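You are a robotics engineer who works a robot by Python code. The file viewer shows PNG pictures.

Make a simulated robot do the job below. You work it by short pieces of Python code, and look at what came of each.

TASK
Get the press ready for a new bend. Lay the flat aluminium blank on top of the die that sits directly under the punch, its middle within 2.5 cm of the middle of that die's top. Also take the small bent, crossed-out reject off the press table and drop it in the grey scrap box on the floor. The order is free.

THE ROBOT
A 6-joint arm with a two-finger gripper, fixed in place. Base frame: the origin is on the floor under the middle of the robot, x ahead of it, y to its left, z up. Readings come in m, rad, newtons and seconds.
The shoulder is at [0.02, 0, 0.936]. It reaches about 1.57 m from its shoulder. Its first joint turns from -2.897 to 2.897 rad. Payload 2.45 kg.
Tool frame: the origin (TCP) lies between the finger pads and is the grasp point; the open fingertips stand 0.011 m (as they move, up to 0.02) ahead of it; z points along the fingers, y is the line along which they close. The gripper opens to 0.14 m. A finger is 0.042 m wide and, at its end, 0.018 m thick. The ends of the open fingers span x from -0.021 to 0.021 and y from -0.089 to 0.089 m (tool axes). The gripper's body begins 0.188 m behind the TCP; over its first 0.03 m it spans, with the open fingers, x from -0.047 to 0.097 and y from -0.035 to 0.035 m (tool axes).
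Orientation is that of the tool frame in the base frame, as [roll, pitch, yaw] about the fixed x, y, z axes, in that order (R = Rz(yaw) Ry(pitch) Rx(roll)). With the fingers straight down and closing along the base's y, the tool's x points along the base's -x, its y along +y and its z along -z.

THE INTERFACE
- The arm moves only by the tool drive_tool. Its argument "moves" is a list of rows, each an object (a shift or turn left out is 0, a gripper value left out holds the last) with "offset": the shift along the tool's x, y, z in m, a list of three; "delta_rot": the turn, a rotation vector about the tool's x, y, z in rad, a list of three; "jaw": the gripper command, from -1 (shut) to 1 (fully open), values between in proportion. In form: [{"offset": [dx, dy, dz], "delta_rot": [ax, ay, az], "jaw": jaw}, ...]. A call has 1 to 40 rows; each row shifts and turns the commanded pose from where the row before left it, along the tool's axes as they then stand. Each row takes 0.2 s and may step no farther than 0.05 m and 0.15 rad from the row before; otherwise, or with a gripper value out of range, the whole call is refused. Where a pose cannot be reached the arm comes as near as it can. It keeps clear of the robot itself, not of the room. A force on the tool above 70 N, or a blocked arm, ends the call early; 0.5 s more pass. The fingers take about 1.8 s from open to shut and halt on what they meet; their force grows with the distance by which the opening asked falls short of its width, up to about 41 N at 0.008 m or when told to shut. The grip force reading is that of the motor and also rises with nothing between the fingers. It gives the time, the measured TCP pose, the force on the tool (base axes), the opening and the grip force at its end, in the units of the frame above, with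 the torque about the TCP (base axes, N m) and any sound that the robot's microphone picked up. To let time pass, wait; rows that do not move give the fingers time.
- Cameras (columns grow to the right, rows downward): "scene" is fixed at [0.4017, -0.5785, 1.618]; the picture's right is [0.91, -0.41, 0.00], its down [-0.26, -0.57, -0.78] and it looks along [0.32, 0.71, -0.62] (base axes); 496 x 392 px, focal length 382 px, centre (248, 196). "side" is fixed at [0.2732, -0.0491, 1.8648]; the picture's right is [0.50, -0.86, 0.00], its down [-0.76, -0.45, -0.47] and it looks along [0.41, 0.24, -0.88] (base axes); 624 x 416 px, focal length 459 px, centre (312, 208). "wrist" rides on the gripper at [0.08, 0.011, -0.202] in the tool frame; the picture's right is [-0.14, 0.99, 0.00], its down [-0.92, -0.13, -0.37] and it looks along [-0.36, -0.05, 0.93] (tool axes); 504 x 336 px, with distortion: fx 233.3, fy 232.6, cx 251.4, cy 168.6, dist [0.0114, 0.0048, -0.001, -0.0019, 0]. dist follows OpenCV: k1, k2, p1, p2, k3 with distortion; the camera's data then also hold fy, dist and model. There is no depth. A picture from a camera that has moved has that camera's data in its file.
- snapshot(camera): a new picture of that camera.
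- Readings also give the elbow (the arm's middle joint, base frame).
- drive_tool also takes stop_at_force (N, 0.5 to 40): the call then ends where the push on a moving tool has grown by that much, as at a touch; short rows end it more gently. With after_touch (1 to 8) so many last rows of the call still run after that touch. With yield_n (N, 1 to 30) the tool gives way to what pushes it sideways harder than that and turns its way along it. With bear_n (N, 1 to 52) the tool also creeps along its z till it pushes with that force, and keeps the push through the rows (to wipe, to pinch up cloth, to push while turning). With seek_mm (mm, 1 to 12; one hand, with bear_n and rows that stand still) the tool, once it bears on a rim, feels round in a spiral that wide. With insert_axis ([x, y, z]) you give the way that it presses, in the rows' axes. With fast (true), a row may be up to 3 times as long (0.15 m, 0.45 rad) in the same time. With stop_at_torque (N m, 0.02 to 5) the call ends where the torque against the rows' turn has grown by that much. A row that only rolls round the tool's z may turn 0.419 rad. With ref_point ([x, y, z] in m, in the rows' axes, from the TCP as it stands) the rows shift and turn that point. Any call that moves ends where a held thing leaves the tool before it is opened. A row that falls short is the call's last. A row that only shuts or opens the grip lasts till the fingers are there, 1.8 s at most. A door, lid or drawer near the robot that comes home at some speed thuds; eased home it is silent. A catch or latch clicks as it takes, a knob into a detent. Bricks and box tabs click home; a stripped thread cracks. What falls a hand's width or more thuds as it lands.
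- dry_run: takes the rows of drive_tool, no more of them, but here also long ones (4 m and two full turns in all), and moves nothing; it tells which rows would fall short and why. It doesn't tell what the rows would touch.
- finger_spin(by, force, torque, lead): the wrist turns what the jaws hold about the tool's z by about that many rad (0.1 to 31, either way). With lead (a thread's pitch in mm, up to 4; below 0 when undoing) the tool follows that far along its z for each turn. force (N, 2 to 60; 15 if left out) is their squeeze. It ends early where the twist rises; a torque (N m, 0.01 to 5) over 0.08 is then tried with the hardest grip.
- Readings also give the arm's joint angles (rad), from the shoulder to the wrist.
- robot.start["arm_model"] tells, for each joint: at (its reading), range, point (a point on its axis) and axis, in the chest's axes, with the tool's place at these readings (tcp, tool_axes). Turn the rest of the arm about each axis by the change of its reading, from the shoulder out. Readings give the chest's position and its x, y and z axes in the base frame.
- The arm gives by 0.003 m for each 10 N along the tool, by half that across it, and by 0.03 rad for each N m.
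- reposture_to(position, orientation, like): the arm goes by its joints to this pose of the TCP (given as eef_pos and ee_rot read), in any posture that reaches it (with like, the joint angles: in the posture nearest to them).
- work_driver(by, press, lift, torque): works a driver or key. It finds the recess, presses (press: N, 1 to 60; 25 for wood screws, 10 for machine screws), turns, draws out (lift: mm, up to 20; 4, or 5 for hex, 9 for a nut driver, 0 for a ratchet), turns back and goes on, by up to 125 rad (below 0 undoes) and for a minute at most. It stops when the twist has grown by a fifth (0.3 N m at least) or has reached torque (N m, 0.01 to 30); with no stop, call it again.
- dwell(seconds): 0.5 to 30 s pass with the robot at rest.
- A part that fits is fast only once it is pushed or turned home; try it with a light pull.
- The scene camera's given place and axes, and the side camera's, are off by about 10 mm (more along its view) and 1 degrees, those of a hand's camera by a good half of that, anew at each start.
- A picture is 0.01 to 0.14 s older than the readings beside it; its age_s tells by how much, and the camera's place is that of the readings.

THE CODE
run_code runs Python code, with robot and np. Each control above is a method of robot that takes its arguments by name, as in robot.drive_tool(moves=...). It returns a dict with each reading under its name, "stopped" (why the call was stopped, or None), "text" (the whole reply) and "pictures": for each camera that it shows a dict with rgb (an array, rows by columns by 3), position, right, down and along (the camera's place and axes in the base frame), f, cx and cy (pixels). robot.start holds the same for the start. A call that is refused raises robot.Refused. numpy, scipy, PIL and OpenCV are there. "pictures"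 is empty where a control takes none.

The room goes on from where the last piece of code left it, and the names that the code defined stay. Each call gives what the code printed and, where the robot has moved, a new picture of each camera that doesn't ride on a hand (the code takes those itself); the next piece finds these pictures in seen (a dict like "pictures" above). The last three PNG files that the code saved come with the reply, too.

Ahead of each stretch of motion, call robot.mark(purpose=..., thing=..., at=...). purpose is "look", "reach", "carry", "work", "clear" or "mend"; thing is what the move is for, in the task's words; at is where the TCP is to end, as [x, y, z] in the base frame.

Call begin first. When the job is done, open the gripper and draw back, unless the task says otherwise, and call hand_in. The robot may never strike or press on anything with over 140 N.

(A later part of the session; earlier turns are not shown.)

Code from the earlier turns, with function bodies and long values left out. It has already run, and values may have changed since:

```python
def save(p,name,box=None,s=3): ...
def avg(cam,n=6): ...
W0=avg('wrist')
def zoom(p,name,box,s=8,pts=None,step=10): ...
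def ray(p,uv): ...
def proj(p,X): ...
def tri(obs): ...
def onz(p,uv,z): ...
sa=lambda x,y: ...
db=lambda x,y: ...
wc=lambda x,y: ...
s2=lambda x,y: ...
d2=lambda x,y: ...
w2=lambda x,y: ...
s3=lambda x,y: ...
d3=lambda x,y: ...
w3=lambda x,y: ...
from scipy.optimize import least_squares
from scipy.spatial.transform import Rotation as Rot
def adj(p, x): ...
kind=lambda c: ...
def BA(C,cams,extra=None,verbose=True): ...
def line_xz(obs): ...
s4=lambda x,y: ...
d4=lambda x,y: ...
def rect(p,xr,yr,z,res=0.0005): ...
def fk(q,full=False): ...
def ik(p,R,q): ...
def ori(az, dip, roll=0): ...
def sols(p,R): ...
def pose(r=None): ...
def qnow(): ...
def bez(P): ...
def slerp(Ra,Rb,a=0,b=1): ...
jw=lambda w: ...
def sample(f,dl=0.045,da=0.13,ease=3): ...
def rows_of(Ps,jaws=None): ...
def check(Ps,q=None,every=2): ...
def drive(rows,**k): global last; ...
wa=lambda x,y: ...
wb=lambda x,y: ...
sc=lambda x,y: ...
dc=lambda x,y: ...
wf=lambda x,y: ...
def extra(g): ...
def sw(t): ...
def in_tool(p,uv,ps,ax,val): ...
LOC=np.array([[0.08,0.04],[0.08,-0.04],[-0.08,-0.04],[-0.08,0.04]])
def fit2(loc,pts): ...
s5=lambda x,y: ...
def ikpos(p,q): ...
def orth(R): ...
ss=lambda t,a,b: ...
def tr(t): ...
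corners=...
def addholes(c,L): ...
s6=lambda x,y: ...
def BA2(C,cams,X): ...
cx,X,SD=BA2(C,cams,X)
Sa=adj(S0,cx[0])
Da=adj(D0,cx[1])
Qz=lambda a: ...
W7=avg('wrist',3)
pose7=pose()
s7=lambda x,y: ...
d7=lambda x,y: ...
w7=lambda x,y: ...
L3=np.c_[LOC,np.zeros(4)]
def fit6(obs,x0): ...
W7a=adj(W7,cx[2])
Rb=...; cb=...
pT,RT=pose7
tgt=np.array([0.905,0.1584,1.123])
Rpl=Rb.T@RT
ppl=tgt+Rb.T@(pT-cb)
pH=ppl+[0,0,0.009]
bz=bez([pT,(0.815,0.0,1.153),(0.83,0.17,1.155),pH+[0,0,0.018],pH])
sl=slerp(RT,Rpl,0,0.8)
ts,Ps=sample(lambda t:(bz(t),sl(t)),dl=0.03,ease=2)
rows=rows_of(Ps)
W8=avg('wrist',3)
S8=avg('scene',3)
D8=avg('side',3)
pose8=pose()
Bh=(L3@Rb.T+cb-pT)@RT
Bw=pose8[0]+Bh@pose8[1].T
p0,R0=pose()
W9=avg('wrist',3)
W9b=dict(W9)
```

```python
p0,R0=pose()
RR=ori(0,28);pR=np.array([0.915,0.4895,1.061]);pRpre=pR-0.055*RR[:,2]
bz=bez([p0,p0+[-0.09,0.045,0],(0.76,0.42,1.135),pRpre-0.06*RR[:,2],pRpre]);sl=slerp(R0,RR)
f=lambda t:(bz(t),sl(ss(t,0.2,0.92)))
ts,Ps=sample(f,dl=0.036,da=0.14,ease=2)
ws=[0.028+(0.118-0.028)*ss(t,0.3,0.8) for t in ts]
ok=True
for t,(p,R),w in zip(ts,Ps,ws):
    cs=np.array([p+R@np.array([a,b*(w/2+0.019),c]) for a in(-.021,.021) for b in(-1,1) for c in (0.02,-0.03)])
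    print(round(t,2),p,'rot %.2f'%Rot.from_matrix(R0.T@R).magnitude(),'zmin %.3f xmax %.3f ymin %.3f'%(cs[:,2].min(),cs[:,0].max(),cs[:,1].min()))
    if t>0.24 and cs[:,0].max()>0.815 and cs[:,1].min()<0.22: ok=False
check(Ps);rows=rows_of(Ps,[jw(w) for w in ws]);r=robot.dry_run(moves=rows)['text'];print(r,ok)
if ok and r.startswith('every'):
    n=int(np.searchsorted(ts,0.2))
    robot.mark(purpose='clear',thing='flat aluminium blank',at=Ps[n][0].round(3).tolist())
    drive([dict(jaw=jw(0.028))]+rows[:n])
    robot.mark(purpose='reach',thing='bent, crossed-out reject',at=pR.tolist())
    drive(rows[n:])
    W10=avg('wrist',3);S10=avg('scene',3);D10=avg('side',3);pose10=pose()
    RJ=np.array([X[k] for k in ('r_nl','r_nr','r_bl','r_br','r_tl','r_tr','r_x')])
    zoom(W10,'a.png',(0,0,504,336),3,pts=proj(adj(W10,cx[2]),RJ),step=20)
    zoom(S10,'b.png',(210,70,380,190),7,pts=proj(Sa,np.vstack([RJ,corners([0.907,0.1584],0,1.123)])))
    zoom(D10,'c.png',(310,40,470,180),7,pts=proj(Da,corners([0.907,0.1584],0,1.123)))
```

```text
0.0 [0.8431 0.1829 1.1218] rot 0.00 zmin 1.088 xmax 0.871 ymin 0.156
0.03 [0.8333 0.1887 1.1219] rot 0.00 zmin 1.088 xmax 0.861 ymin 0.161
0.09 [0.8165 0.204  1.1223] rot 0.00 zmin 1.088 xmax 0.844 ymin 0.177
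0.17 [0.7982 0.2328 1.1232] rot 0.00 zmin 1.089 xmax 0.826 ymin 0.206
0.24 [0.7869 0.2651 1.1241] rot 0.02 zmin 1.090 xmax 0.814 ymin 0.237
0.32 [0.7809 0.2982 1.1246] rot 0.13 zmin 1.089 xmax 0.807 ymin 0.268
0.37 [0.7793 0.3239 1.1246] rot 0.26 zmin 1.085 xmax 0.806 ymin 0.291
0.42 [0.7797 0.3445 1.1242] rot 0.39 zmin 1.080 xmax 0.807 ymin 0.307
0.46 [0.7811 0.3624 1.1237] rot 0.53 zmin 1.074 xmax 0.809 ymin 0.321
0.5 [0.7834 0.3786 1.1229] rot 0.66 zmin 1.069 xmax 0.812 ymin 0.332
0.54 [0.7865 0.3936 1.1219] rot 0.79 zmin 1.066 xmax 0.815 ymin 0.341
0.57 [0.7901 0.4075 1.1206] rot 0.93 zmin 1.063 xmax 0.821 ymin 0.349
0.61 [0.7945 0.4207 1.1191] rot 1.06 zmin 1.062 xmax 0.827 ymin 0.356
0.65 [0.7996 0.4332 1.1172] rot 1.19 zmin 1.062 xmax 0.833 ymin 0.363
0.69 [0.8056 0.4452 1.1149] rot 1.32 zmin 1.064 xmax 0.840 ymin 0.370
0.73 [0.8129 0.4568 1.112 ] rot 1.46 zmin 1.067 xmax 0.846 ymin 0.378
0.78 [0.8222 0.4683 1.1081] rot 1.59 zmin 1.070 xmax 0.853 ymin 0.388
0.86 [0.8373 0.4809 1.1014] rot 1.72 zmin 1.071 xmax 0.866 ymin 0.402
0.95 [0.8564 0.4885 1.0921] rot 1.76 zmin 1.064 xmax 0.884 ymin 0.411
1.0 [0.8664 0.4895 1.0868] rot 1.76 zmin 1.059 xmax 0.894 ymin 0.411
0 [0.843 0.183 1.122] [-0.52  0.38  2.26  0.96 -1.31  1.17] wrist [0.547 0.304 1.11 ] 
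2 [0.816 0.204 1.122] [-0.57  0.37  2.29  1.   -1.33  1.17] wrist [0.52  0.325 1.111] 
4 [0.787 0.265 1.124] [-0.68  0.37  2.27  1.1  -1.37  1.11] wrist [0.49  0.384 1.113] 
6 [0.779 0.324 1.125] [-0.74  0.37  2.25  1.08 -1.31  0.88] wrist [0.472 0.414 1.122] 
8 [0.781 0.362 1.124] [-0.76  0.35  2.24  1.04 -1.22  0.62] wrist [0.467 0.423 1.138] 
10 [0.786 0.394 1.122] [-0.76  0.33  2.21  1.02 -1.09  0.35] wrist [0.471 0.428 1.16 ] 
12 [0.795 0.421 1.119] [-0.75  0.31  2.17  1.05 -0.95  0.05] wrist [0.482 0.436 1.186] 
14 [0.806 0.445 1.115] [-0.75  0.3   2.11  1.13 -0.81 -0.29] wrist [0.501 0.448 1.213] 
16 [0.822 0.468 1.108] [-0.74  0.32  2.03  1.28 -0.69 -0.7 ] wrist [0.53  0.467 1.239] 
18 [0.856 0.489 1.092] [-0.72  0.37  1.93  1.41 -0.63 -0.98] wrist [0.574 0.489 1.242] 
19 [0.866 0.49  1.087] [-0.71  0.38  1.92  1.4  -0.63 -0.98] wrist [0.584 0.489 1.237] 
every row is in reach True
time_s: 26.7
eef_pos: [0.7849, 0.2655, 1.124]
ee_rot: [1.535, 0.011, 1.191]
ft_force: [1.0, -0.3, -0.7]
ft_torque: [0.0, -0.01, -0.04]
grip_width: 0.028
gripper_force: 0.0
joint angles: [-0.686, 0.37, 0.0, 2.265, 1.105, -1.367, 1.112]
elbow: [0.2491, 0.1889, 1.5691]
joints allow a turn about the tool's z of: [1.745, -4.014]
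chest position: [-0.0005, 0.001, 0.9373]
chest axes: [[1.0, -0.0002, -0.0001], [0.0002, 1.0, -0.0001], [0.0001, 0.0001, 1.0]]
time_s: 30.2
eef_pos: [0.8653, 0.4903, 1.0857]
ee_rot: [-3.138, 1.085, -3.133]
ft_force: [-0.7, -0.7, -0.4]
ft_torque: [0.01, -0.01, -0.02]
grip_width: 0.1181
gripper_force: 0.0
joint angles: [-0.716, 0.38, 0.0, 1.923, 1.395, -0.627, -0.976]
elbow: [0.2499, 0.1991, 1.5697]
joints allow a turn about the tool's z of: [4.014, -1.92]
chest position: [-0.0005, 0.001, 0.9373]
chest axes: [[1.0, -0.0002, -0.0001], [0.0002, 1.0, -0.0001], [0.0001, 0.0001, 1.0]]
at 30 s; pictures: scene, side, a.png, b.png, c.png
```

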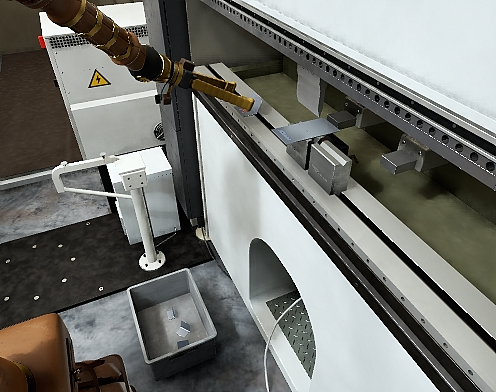

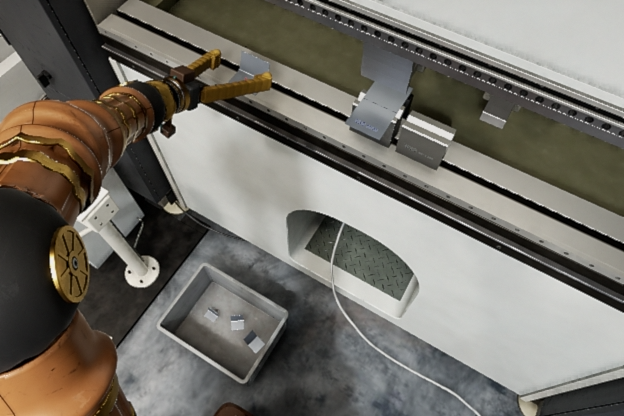

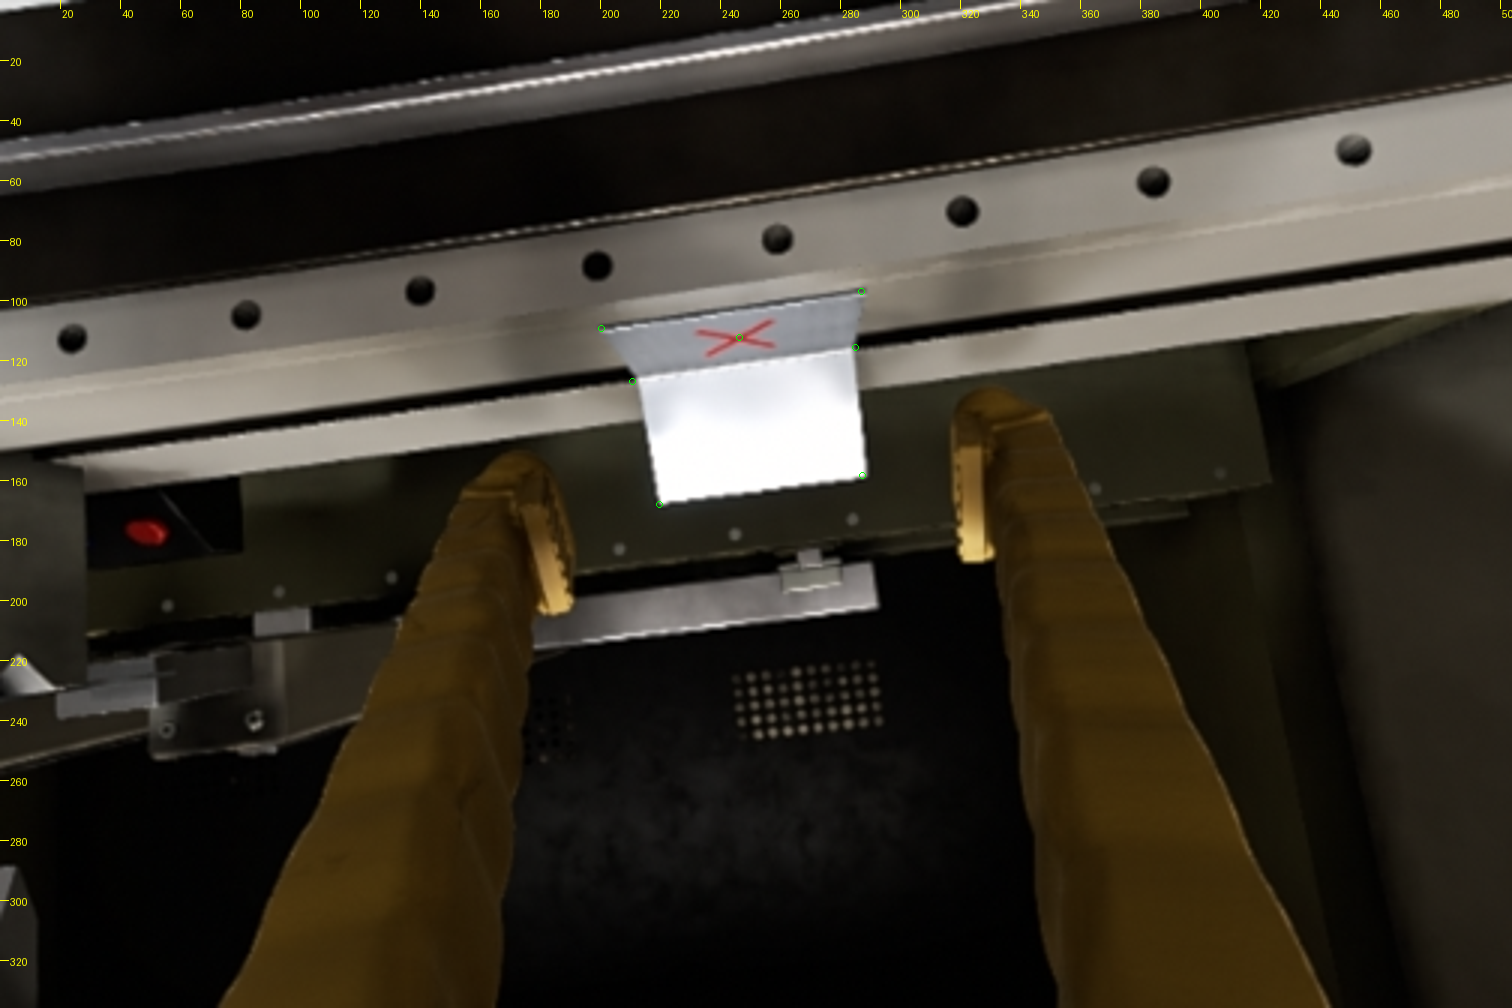

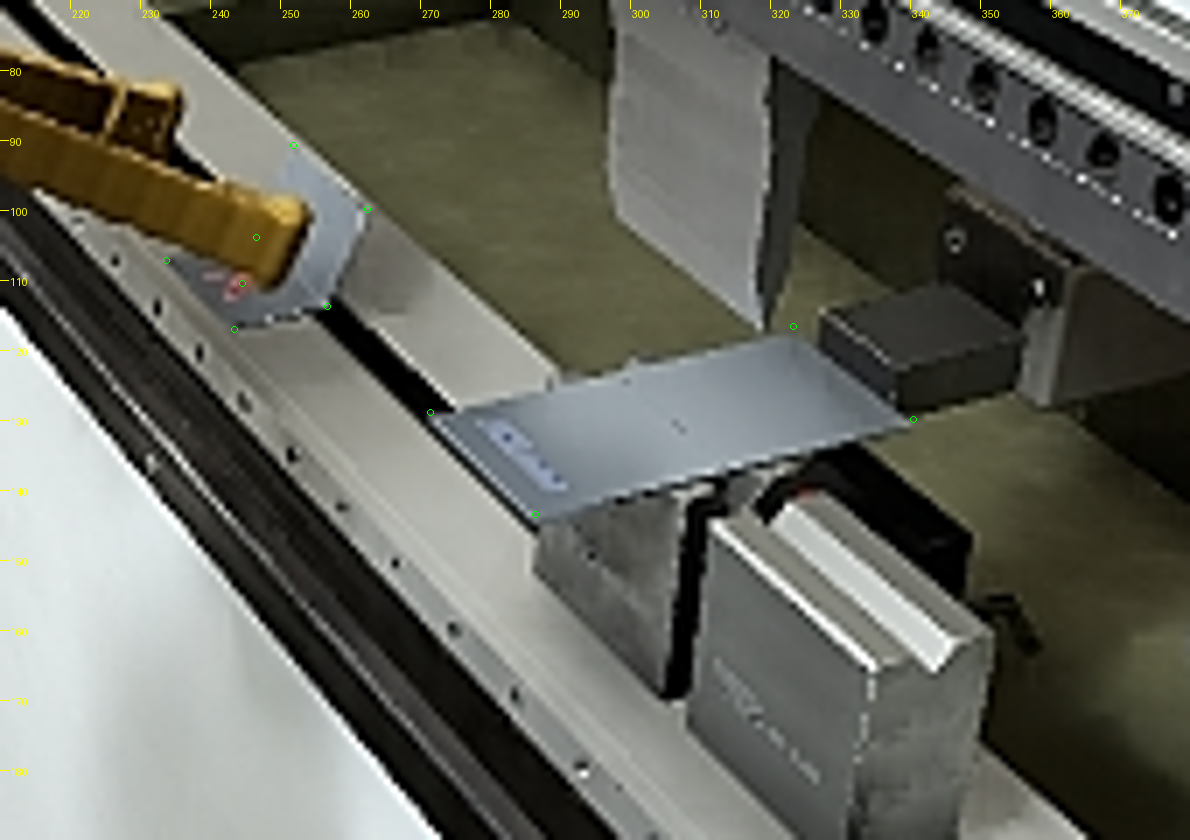

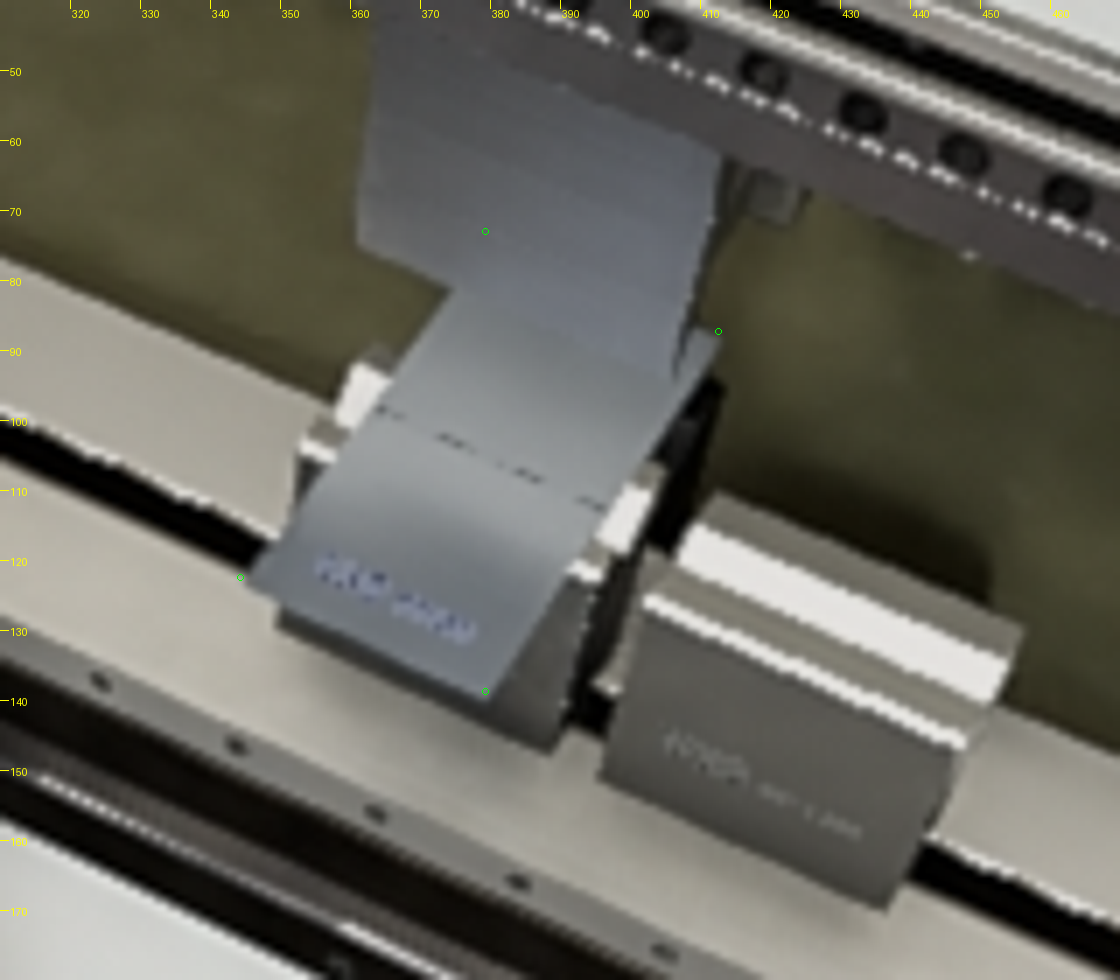

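```python
p0,R0=pose()
pR=np.array([0.915,0.489,1.061])
sl=slerp(R0,RR)
ts,Ps=sample(lambda t:(p0+(pR-p0)*t,sl(t)),dl=0.018,ease=1)
robot.mark(purpose='reach',thing='bent, crossed-out reject',at=pR.tolist())
drive(rows_of(Ps,[jw(0.118-0.018*t) for t in ts])+[dict(jaw=jw(0.068)),dict(jaw=jw(0.068))])
W11=avg('wrist',3);D11=avg('side',3)
zoom(W11,'a.png',(130,60,380,240),5,pts=proj(adj(W11,cx[2]),RJ))
zoom(D11,'b.png',(190,20,320,130),8,pts=proj(Da,RJ))
for k in ('b_1','b_2','b_3','b_4'):print(X[k])
zoom(D11,'c.png',(130,240,320,400),5,pts=proj(Da,np.array([X[k] for k in ('b_1','b_2','b_3','b_4')])))
print('post',tri([(Sa,np.array((386/3,535/3))),(Da,np.array(d3(431,125))),(adj(W0,cx[2]),np.array(w3(896,413)))]))
```

```text
time_s: 32.6
eef_pos: [0.9163, 0.4885, 1.0619]
ee_rot: [-3.136, 1.078, -3.141]
ft_force: [0.4, 0.3, -0.8]
mean force: [0.1, 0.08, 0.07]
ft_torque: [0.0, -0.03, -0.01]
grip_width: 0.0803
gripper_force: 41.1
joint angles: [-0.674, 0.445, 0.0, 1.862, 1.37, -0.602, -0.969]
elbow: [0.2888, 0.2156, 1.5479]
joints allow a turn about the tool's z of: [3.84, -1.92]
chest position: [-0.0005, 0.001, 0.9373]
chest axes: [[1.0, -0.0002, -0.0001], [0.0002, 1.0, -0.0001], [0.0001, 0.0001, 1.0]]
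[0.3589 0.637  0.1801]
[0.638  0.6385 0.1797]
[0.6379 0.2601 0.18  ]
[0.357  0.2603 0.1794]
post (array([0.487 , 0.8068, 0.6593]), [array([0.1, 0.1]), array([-0.2, -0.2]), array([-0.1, -0. ])])
at 33 s; pictures: scene, side, a.png, b.png, c.png
```

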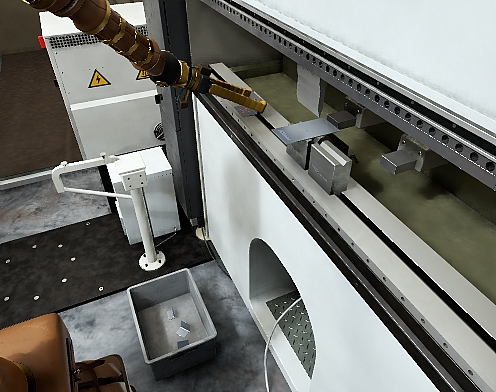

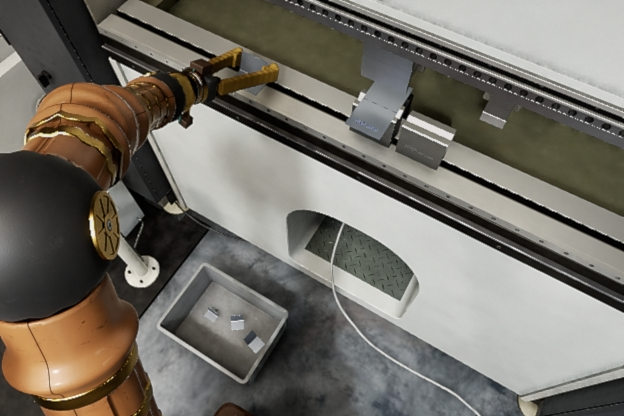

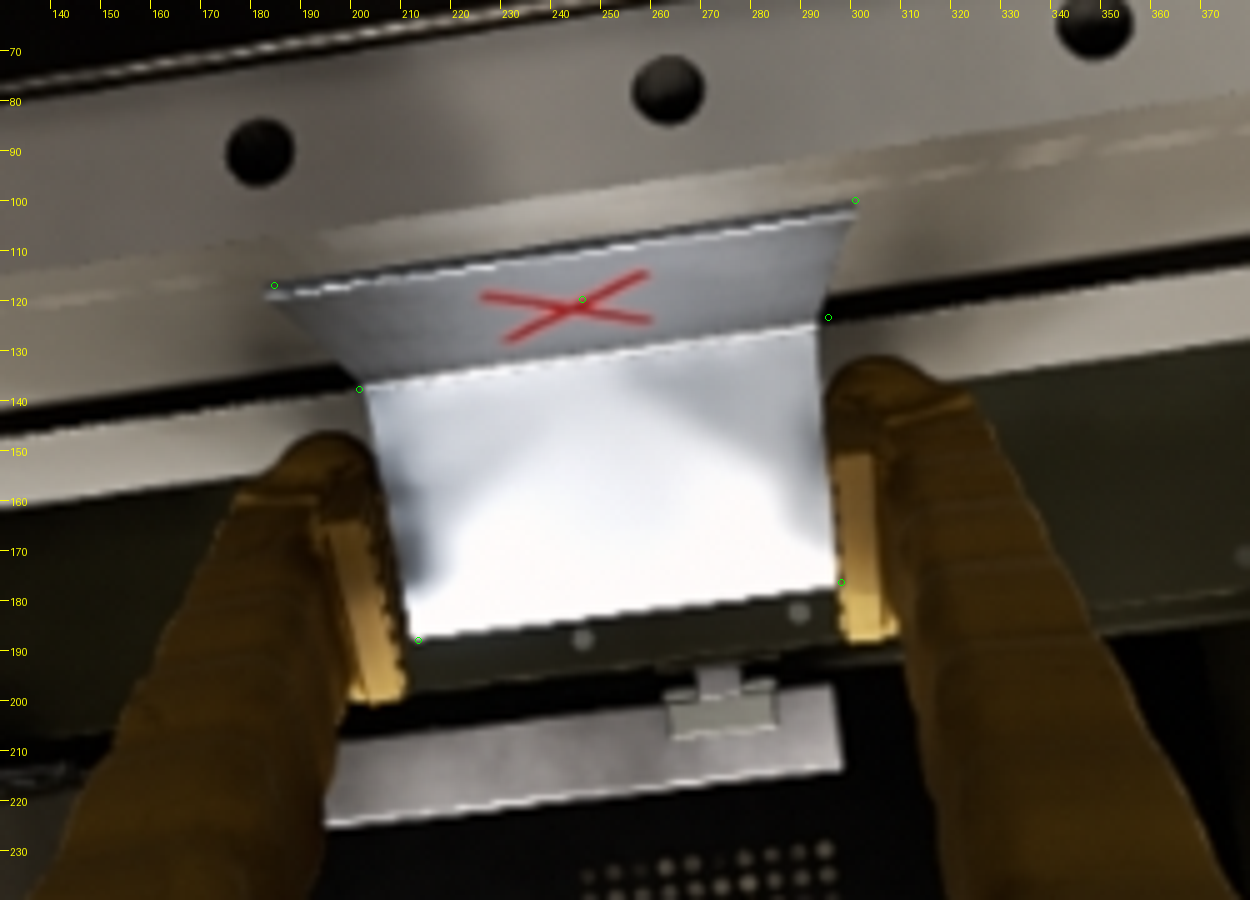

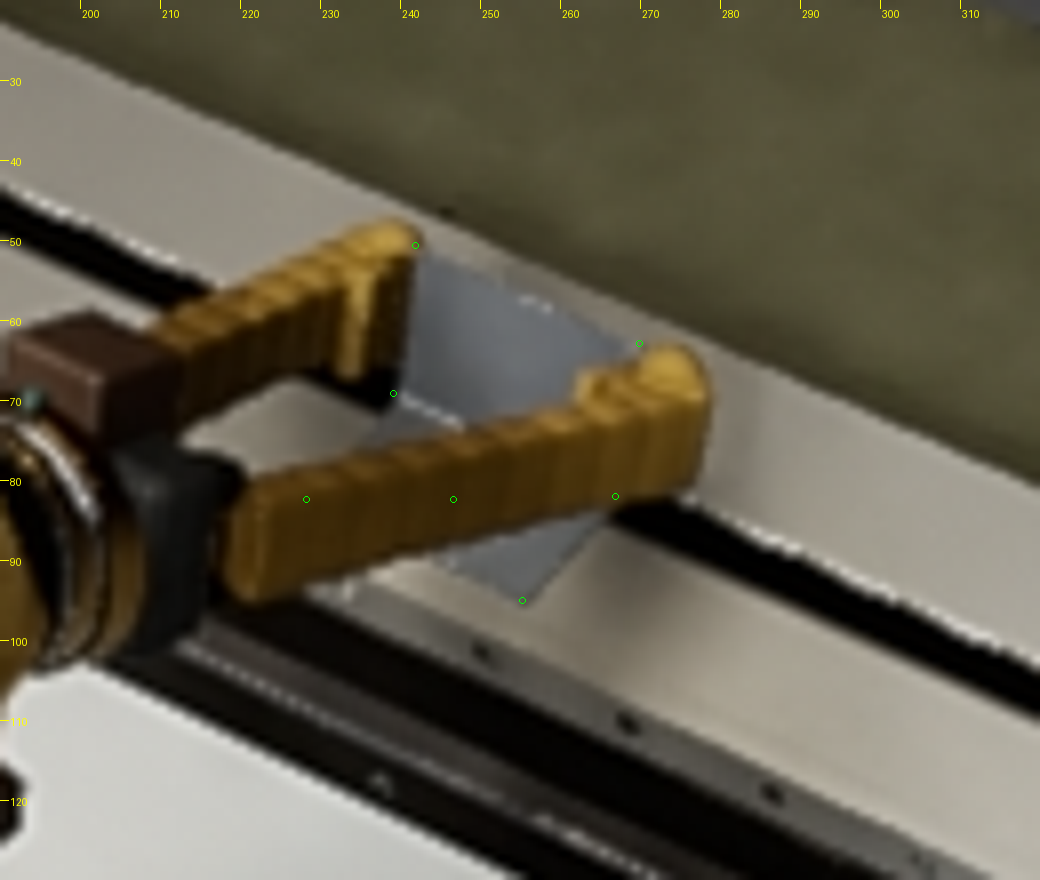

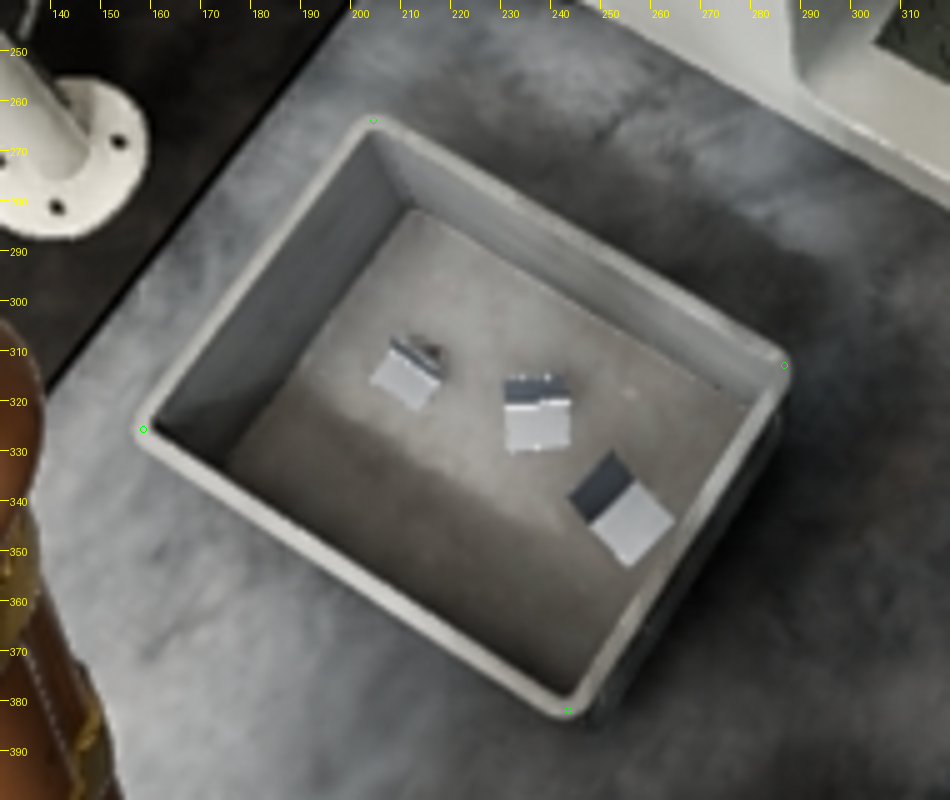

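```python
d8=lambda x,y:(130+x/5,240+y/5)
for a in [(372,379),(415,409),(507,452),(570,448),(587,522),(629,567),(225,465),(410,208)]: print(onz(Da,d8(*a),0.012))
p0,R0=pose()
pD=np.array([0.462,0.485,0.095]);RD=ori(3,74)
bz=bez([p0,p0+[-0.01,0,0.13],(0.56,0.49,1.17),(0.54,0.487,0.72),(0.462,0.485,0.40),pD]);sl=slerp(R0,RD)
ts,Ps=sample(lambda t:(bz(t),sl(ss(t,0.15,0.95))),dl=0.048,da=0.13,ease=3)
rj=(RJ-p0)@R0
for p,R in Ps:
    w=p+rj@R.T;print(p,'rej x %.3f..%.3f zmin %.3f'%(w[:,0].min(),w[:,0].max(),w[:,2].min()),'cam',p+R@np.array([0.097,0.01,-0.188]))
check(Ps,every=3);rows=rows_of(Ps);print(len(rows),robot.dry_run(moves=rows)['text'])
```

```text
[0.4941 0.5722 0.012 ]
[0.4922 0.5277 0.012 ]
[0.5018 0.4439 0.012 ]
[0.5301 0.4024 0.012 ]
[0.489  0.3578 0.012 ]
[0.4773 0.3101 0.012 ]
[0.3788 0.6309 0.012 ]
[0.6274 0.6326 0.012 ]
[0.9163 0.4885 1.0619] rej x 0.859..0.926 zmin 1.031 cam [0.7048 0.4994 1.0654]
[0.9143 0.4885 1.0734] rej x 0.856..0.924 zmin 1.043 cam [0.7028 0.4994 1.0768]
[0.9035 0.4885 1.0938] rej x 0.846..0.913 zmin 1.063 cam [0.692  0.4995 1.0973]
[0.8748 0.4886 1.1132] rej x 0.817..0.885 zmin 1.082 cam [0.6634 0.4995 1.1167]
[0.8288 0.4887 1.1173] rej x 0.771..0.839 zmin 1.087 cam [0.6173 0.4996 1.1217]
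[0.7843 0.4887 1.104 ] rej x 0.725..0.795 zmin 1.075 cam [0.573  0.4992 1.1137]
[0.7444 0.4887 1.08  ] rej x 0.684..0.756 zmin 1.051 cam [0.5336 0.4987 1.0976]
[0.7095 0.4886 1.0491] rej x 0.648..0.721 zmin 1.020 cam [0.4997 0.498  1.0761]
[0.6791 0.4884 1.0137] rej x 0.617..0.692 zmin 0.986 cam [0.4707 0.4972 1.0506]
[0.6525 0.4883 0.9754] rej x 0.589..0.666 zmin 0.948 cam [0.4461 0.4965 1.0224]
[0.6291 0.4881 0.9351] rej x 0.565..0.643 zmin 0.909 cam [0.4253 0.4957 0.9921]
[0.6085 0.4879 0.8932] rej x 0.543..0.624 zmin 0.867 cam [0.4076 0.4949 0.96  ]
[0.5902 0.4877 0.8503] rej x 0.524..0.606 zmin 0.825 cam [0.3927 0.4942 0.9266]
[0.5739 0.4875 0.8066] rej x 0.508..0.590 zmin 0.783 cam [0.3802 0.4934 0.8919]
[0.5594 0.4873 0.7623] rej x 0.493..0.576 zmin 0.739 cam [0.3696 0.4927 0.8563]
[0.5463 0.4871 0.7175] rej x 0.480..0.564 zmin 0.695 cam [0.3608 0.4921 0.8196]
[0.5345 0.4869 0.6724] rej x 0.468..0.553 zmin 0.651 cam [0.3535 0.4914 0.7822]
[0.5239 0.4866 0.627 ] rej x 0.457..0.542 zmin 0.607 cam [0.3474 0.4908 0.7439]
[0.5143 0.4864 0.5813] rej x 0.448..0.533 zmin 0.562 cam [0.3423 0.4903 0.7048]
[0.5056 0.4862 0.5355] rej x 0.439..0.525 zmin 0.517 cam [0.3381 0.4898 0.665 ]
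[0.4977 0.486  0.4895] rej x 0.432..0.517 zmin 0.472 cam [0.3346 0.4893 0.6245]
[0.4906 0.4858 0.4434] rej x 0.425..0.510 zmin 0.427 cam [0.3316 0.4889 0.5832]
[0.4842 0.4856 0.3972] rej x 0.419..0.504 zmin 0.381 cam [0.329  0.4885 0.5412]
[0.4786 0.4855 0.3509] rej x 0.413..0.499 zmin 0.336 cam [0.3266 0.4882 0.4984]
[0.4736 0.4853 0.3045] rej x 0.409..0.494 zmin 0.290 cam [0.3244 0.4879 0.4548]
[0.4693 0.4852 0.2581] rej x 0.405..0.490 zmin 0.244 cam [0.3223 0.4877 0.4104]
[0.466  0.4851 0.2115] rej x 0.402..0.486 zmin 0.197 cam [0.3202 0.4875 0.3652]
[0.4635 0.485  0.165 ] rej x 0.399..0.484 zmin 0.151 cam [0.3181 0.4874 0.3189]
[0.4624 0.485  0.13  ] rej x 0.398..0.483 zmin 0.116 cam [0.317  0.4874 0.284 ]
[0.462  0.485  0.1067] rej x 0.398..0.482 zmin 0.093 cam [0.3167 0.4874 0.2606]
[0.462 0.485 0.095] rej x 0.398..0.482 zmin 0.081 cam [0.3166 0.4874 0.249 ]
0 [0.916 0.488 1.062] [-0.67  0.45  1.86  1.37 -0.6  -0.97] wrist [0.634 0.49  1.213] 
3 [0.875 0.489 1.113] [-0.71  0.37  1.88  1.48 -0.62 -1.08] wrist [0.593 0.49  1.265] 
6 [0.744 0.489 1.08 ] [-0.82  0.28  2.06  1.54 -0.67 -1.02] wrist [0.473 0.489 1.25 ] 
9 [0.652 0.488 0.975] [-0.9   0.3   2.2   1.58 -0.64 -0.91] wrist [0.408 0.487 1.182] 
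12 [0.59  0.488 0.85 ] [-0.93  0.4   2.29  1.51 -0.56 -0.73] wrist [0.378 0.485 1.09 ] 
15 [0.546 0.487 0.718] [-0.94  0.56  2.33  1.31 -0.48 -0.45] wrist [0.368 0.483 0.983] 
18 [0.514 0.486 0.581] [-0.94  0.76  2.33  1.01 -0.44 -0.12] wrist [0.369 0.482 0.867] 
21 [0.491 0.486 0.443] [-0.93  0.97  2.27  0.73 -0.44  0.18] wrist [0.374 0.481 0.741] 
24 [0.474 0.485 0.305] [-0.93  1.18  2.17  0.54 -0.47  0.36] wrist [0.378 0.481 0.61 ] 
27 [0.464 0.485 0.165] [-0.93  1.39  2.02  0.46 -0.5   0.45] wrist [0.375 0.48  0.473] 
30 [0.462 0.485 0.095] [-0.93  1.49  1.93  0.46 -0.5   0.46] wrist [0.374 0.48  0.403] 
30 every row is in reach
at 33 s; pictures: scene, side
```

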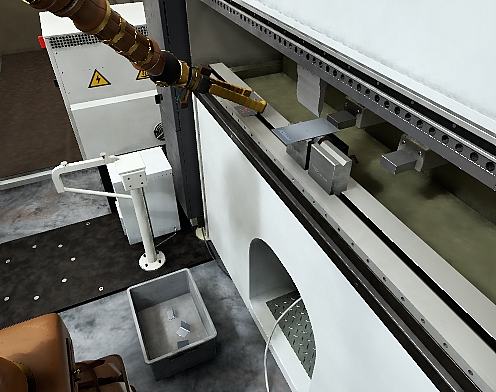

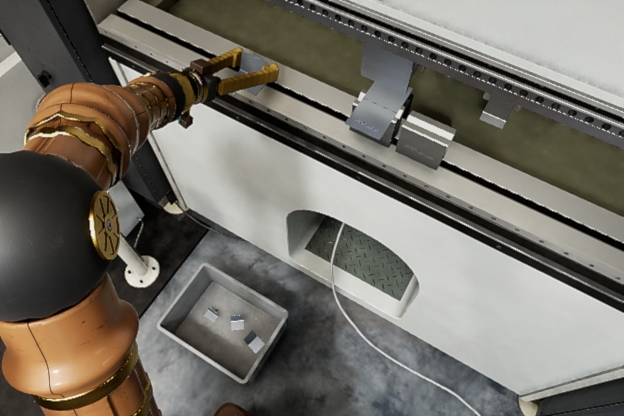

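```python
robot.mark(purpose='carry',thing='bent, crossed-out reject',at=pD.tolist())
drive(rows)
W12=avg('wrist',3)
zoom(W12,'a.png',(0,0,504,336),2.5,step=20)
```

```text
time_s: 39.0
eef_pos: [0.4645, 0.4884, 0.0933]
ee_rot: [3.137, 0.283, -3.09]
ft_force: [-0.1, 0.0, -1.2]
ft_torque: [0.01, -0.05, -0.03]
grip_width: 0.0803
gripper_force: 41.0
joint angles: [-0.934, 1.491, 0.0, 1.925, 0.452, -0.506, 0.461]
elbow: [0.4352, 0.5633, 0.9445]
joints allow a turn about the tool's z of: [2.443, -3.491]
chest position: [-0.0005, 0.0011, 0.9373]
chest axes: [[1.0, -0.0002, -0.0001], [0.0002, 1.0, -0.0002], [0.0001, 0.0002, 1.0]]
at 39 s; pictures: scene, side, a.png
```

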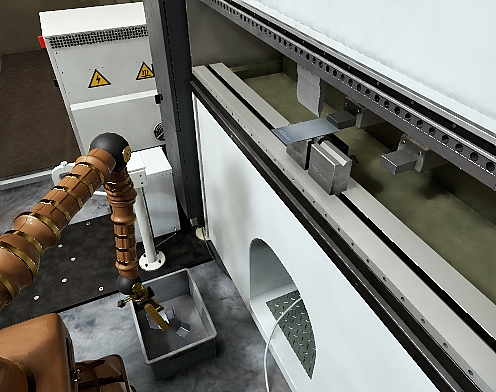

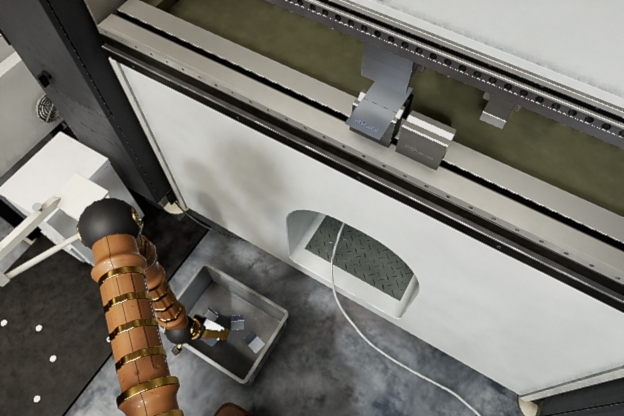

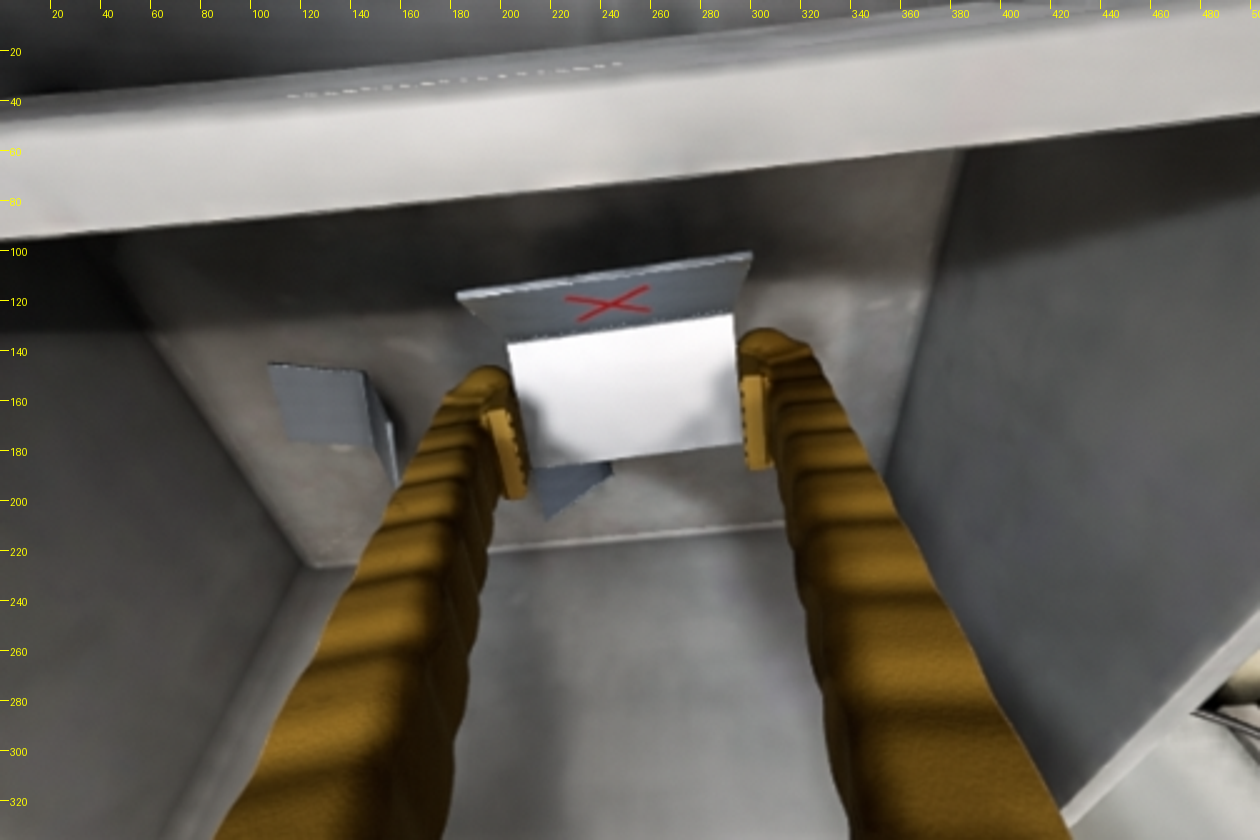

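```python
p0,R0=pose()
pU=np.array([0.465,0.488,0.38])
ts,Ps=sample(lambda t:(p0+(pU-p0)*t,R0),dl=0.045,ease=2)
robot.mark(purpose='clear',thing='bent, crossed-out reject',at=pU.tolist())
drive([dict(jaw=jw(0.108))]+rows_of(Ps,[jw(0.108+0.032*min(1,1.5*t)) for t in ts]))
W13=avg('wrist',3);S13=avg('scene',4);D13=avg('side',4)
zoom(W13,'a.png',(0,0,504,336),2.5,step=20)
zoom(S13,'b.png',(210,70,380,190),7,pts=proj(Sa,corners([0.907,0.1584],0,1.123)))
zoom(D13,'c.png',(310,40,470,180),7,pts=proj(Da,corners([0.907,0.1584],0,1.123)))
s9=lambda x,y:(210+x/7,70+y/7);d9=lambda x,y:(310+x/7,40+y/7)
# corners as read after the release; the picture difference tells whether the blank has moved since
fit6([(Sa,0,s9(790,333)),(Sa,1,s9(912,425)),(Sa,2,s9(534,522)),(Sa,3,s9(428,418)),(Da,1,d9(718,338)),(Da,2,d9(486,699)),(Da,3,d9(243,583))],[0.907,0.158,1.123,0,0,0])
print('diff',np.abs(D13['rgb'][85:145,340:415].astype(float)-D10['rgb'][85:145,340:415]).mean(),np.abs(S13['rgb'][115:148,268:343].astype(float)-S10['rgb'][115:148,268:343]).mean())
```

```text
time_s: 42.3
eef_pos: [0.4638, 0.4868, 0.3812]
ee_rot: [3.141, 0.28, -3.086]
ft_force: [0.5, 0.0, 0.3]
ft_torque: [0.02, -0.04, -0.01]
grip_width: 0.14
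gripper_force: 0.0
joint angles: [-0.932, 1.054, 0.0, 2.236, 0.585, -0.391, 0.307]
elbow: [0.3956, 0.5073, 1.2444]
joints allow a turn about the tool's z of: [2.618, -3.316]
chest position: [-0.0005, 0.001, 0.9373]
chest axes: [[1.0, -0.0002, -0.0001], [0.0002, 1.0, -0.0001], [0.0001, 0.0001, 1.0]]
centre [0.906  0.1576 1.1213] rpy [0.2807 0.1061 0.1471] res 0.20831040618654129
diff 1.3131111111111111 1.6615488215488214
at 42 s; pictures: scene, side, a.png, b.png, c.png
```

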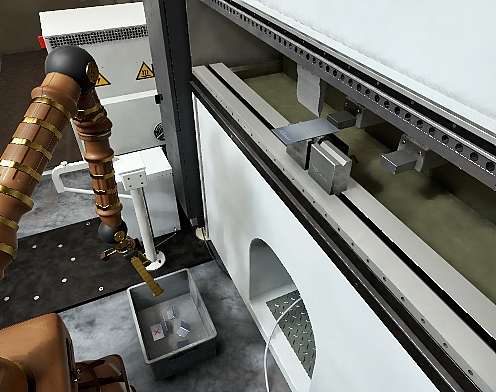

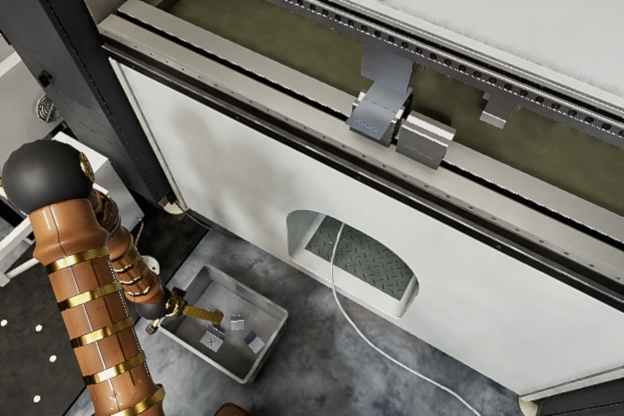

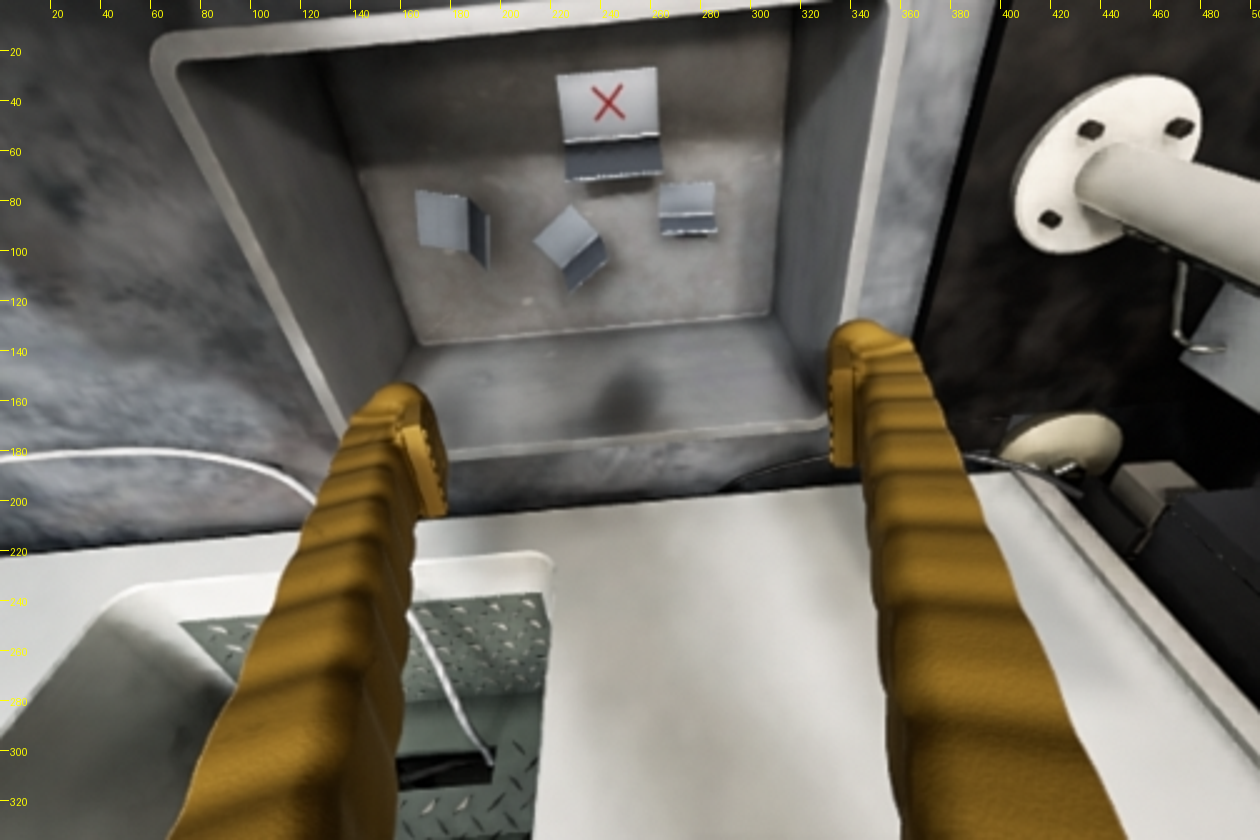

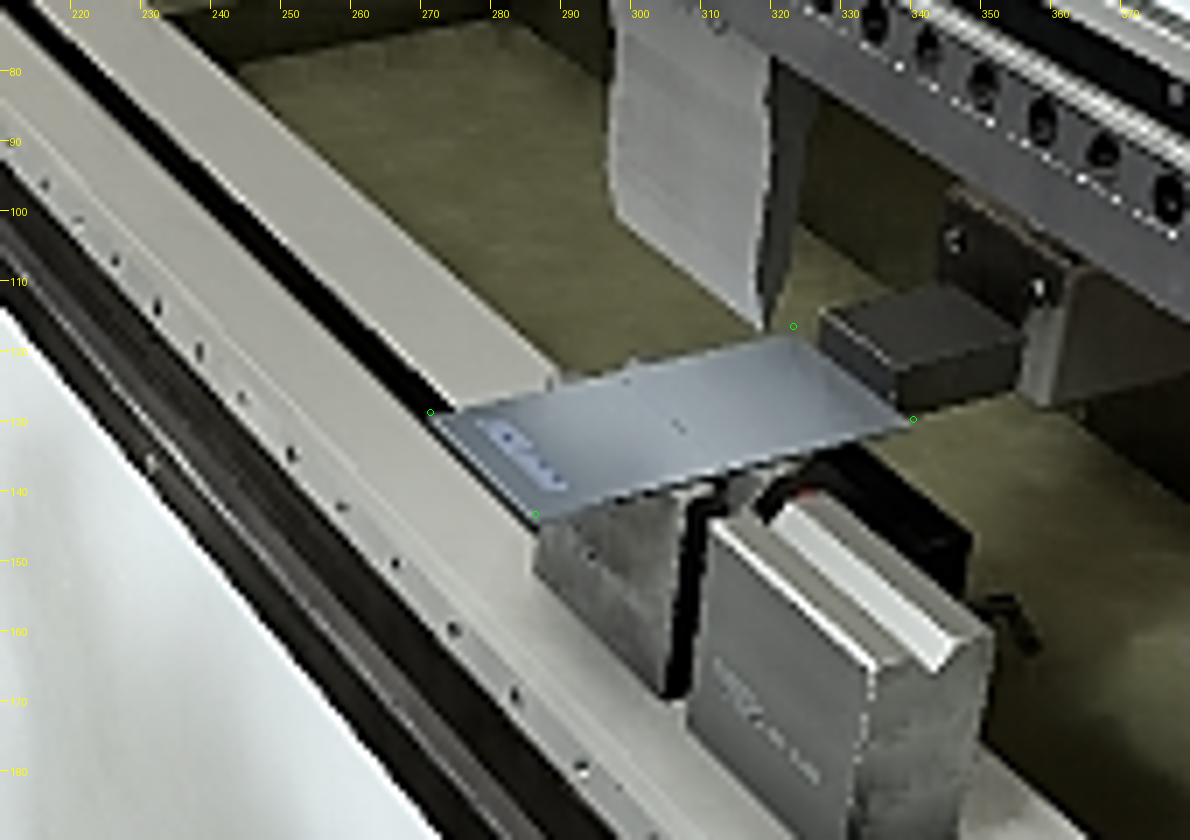

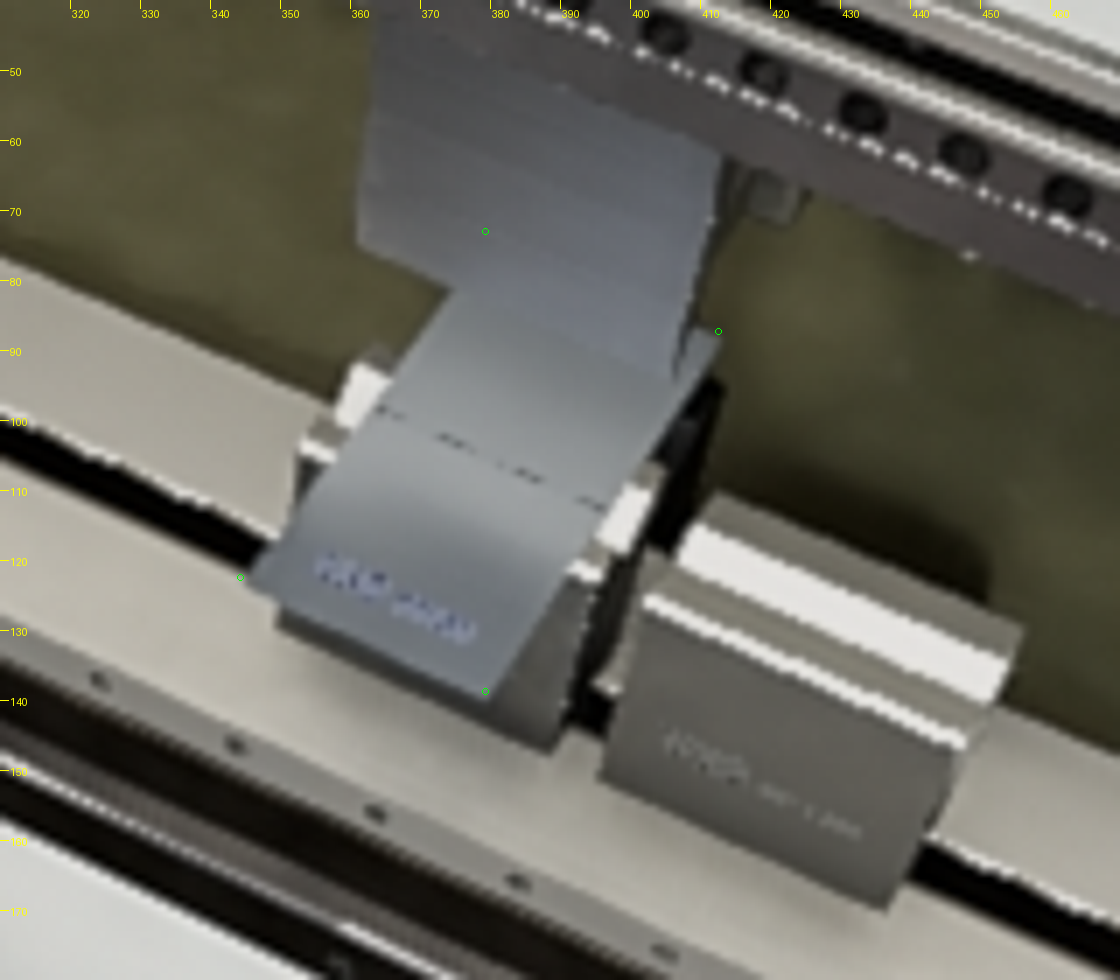

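Request:
hand_in()

```text
Handed in.
```

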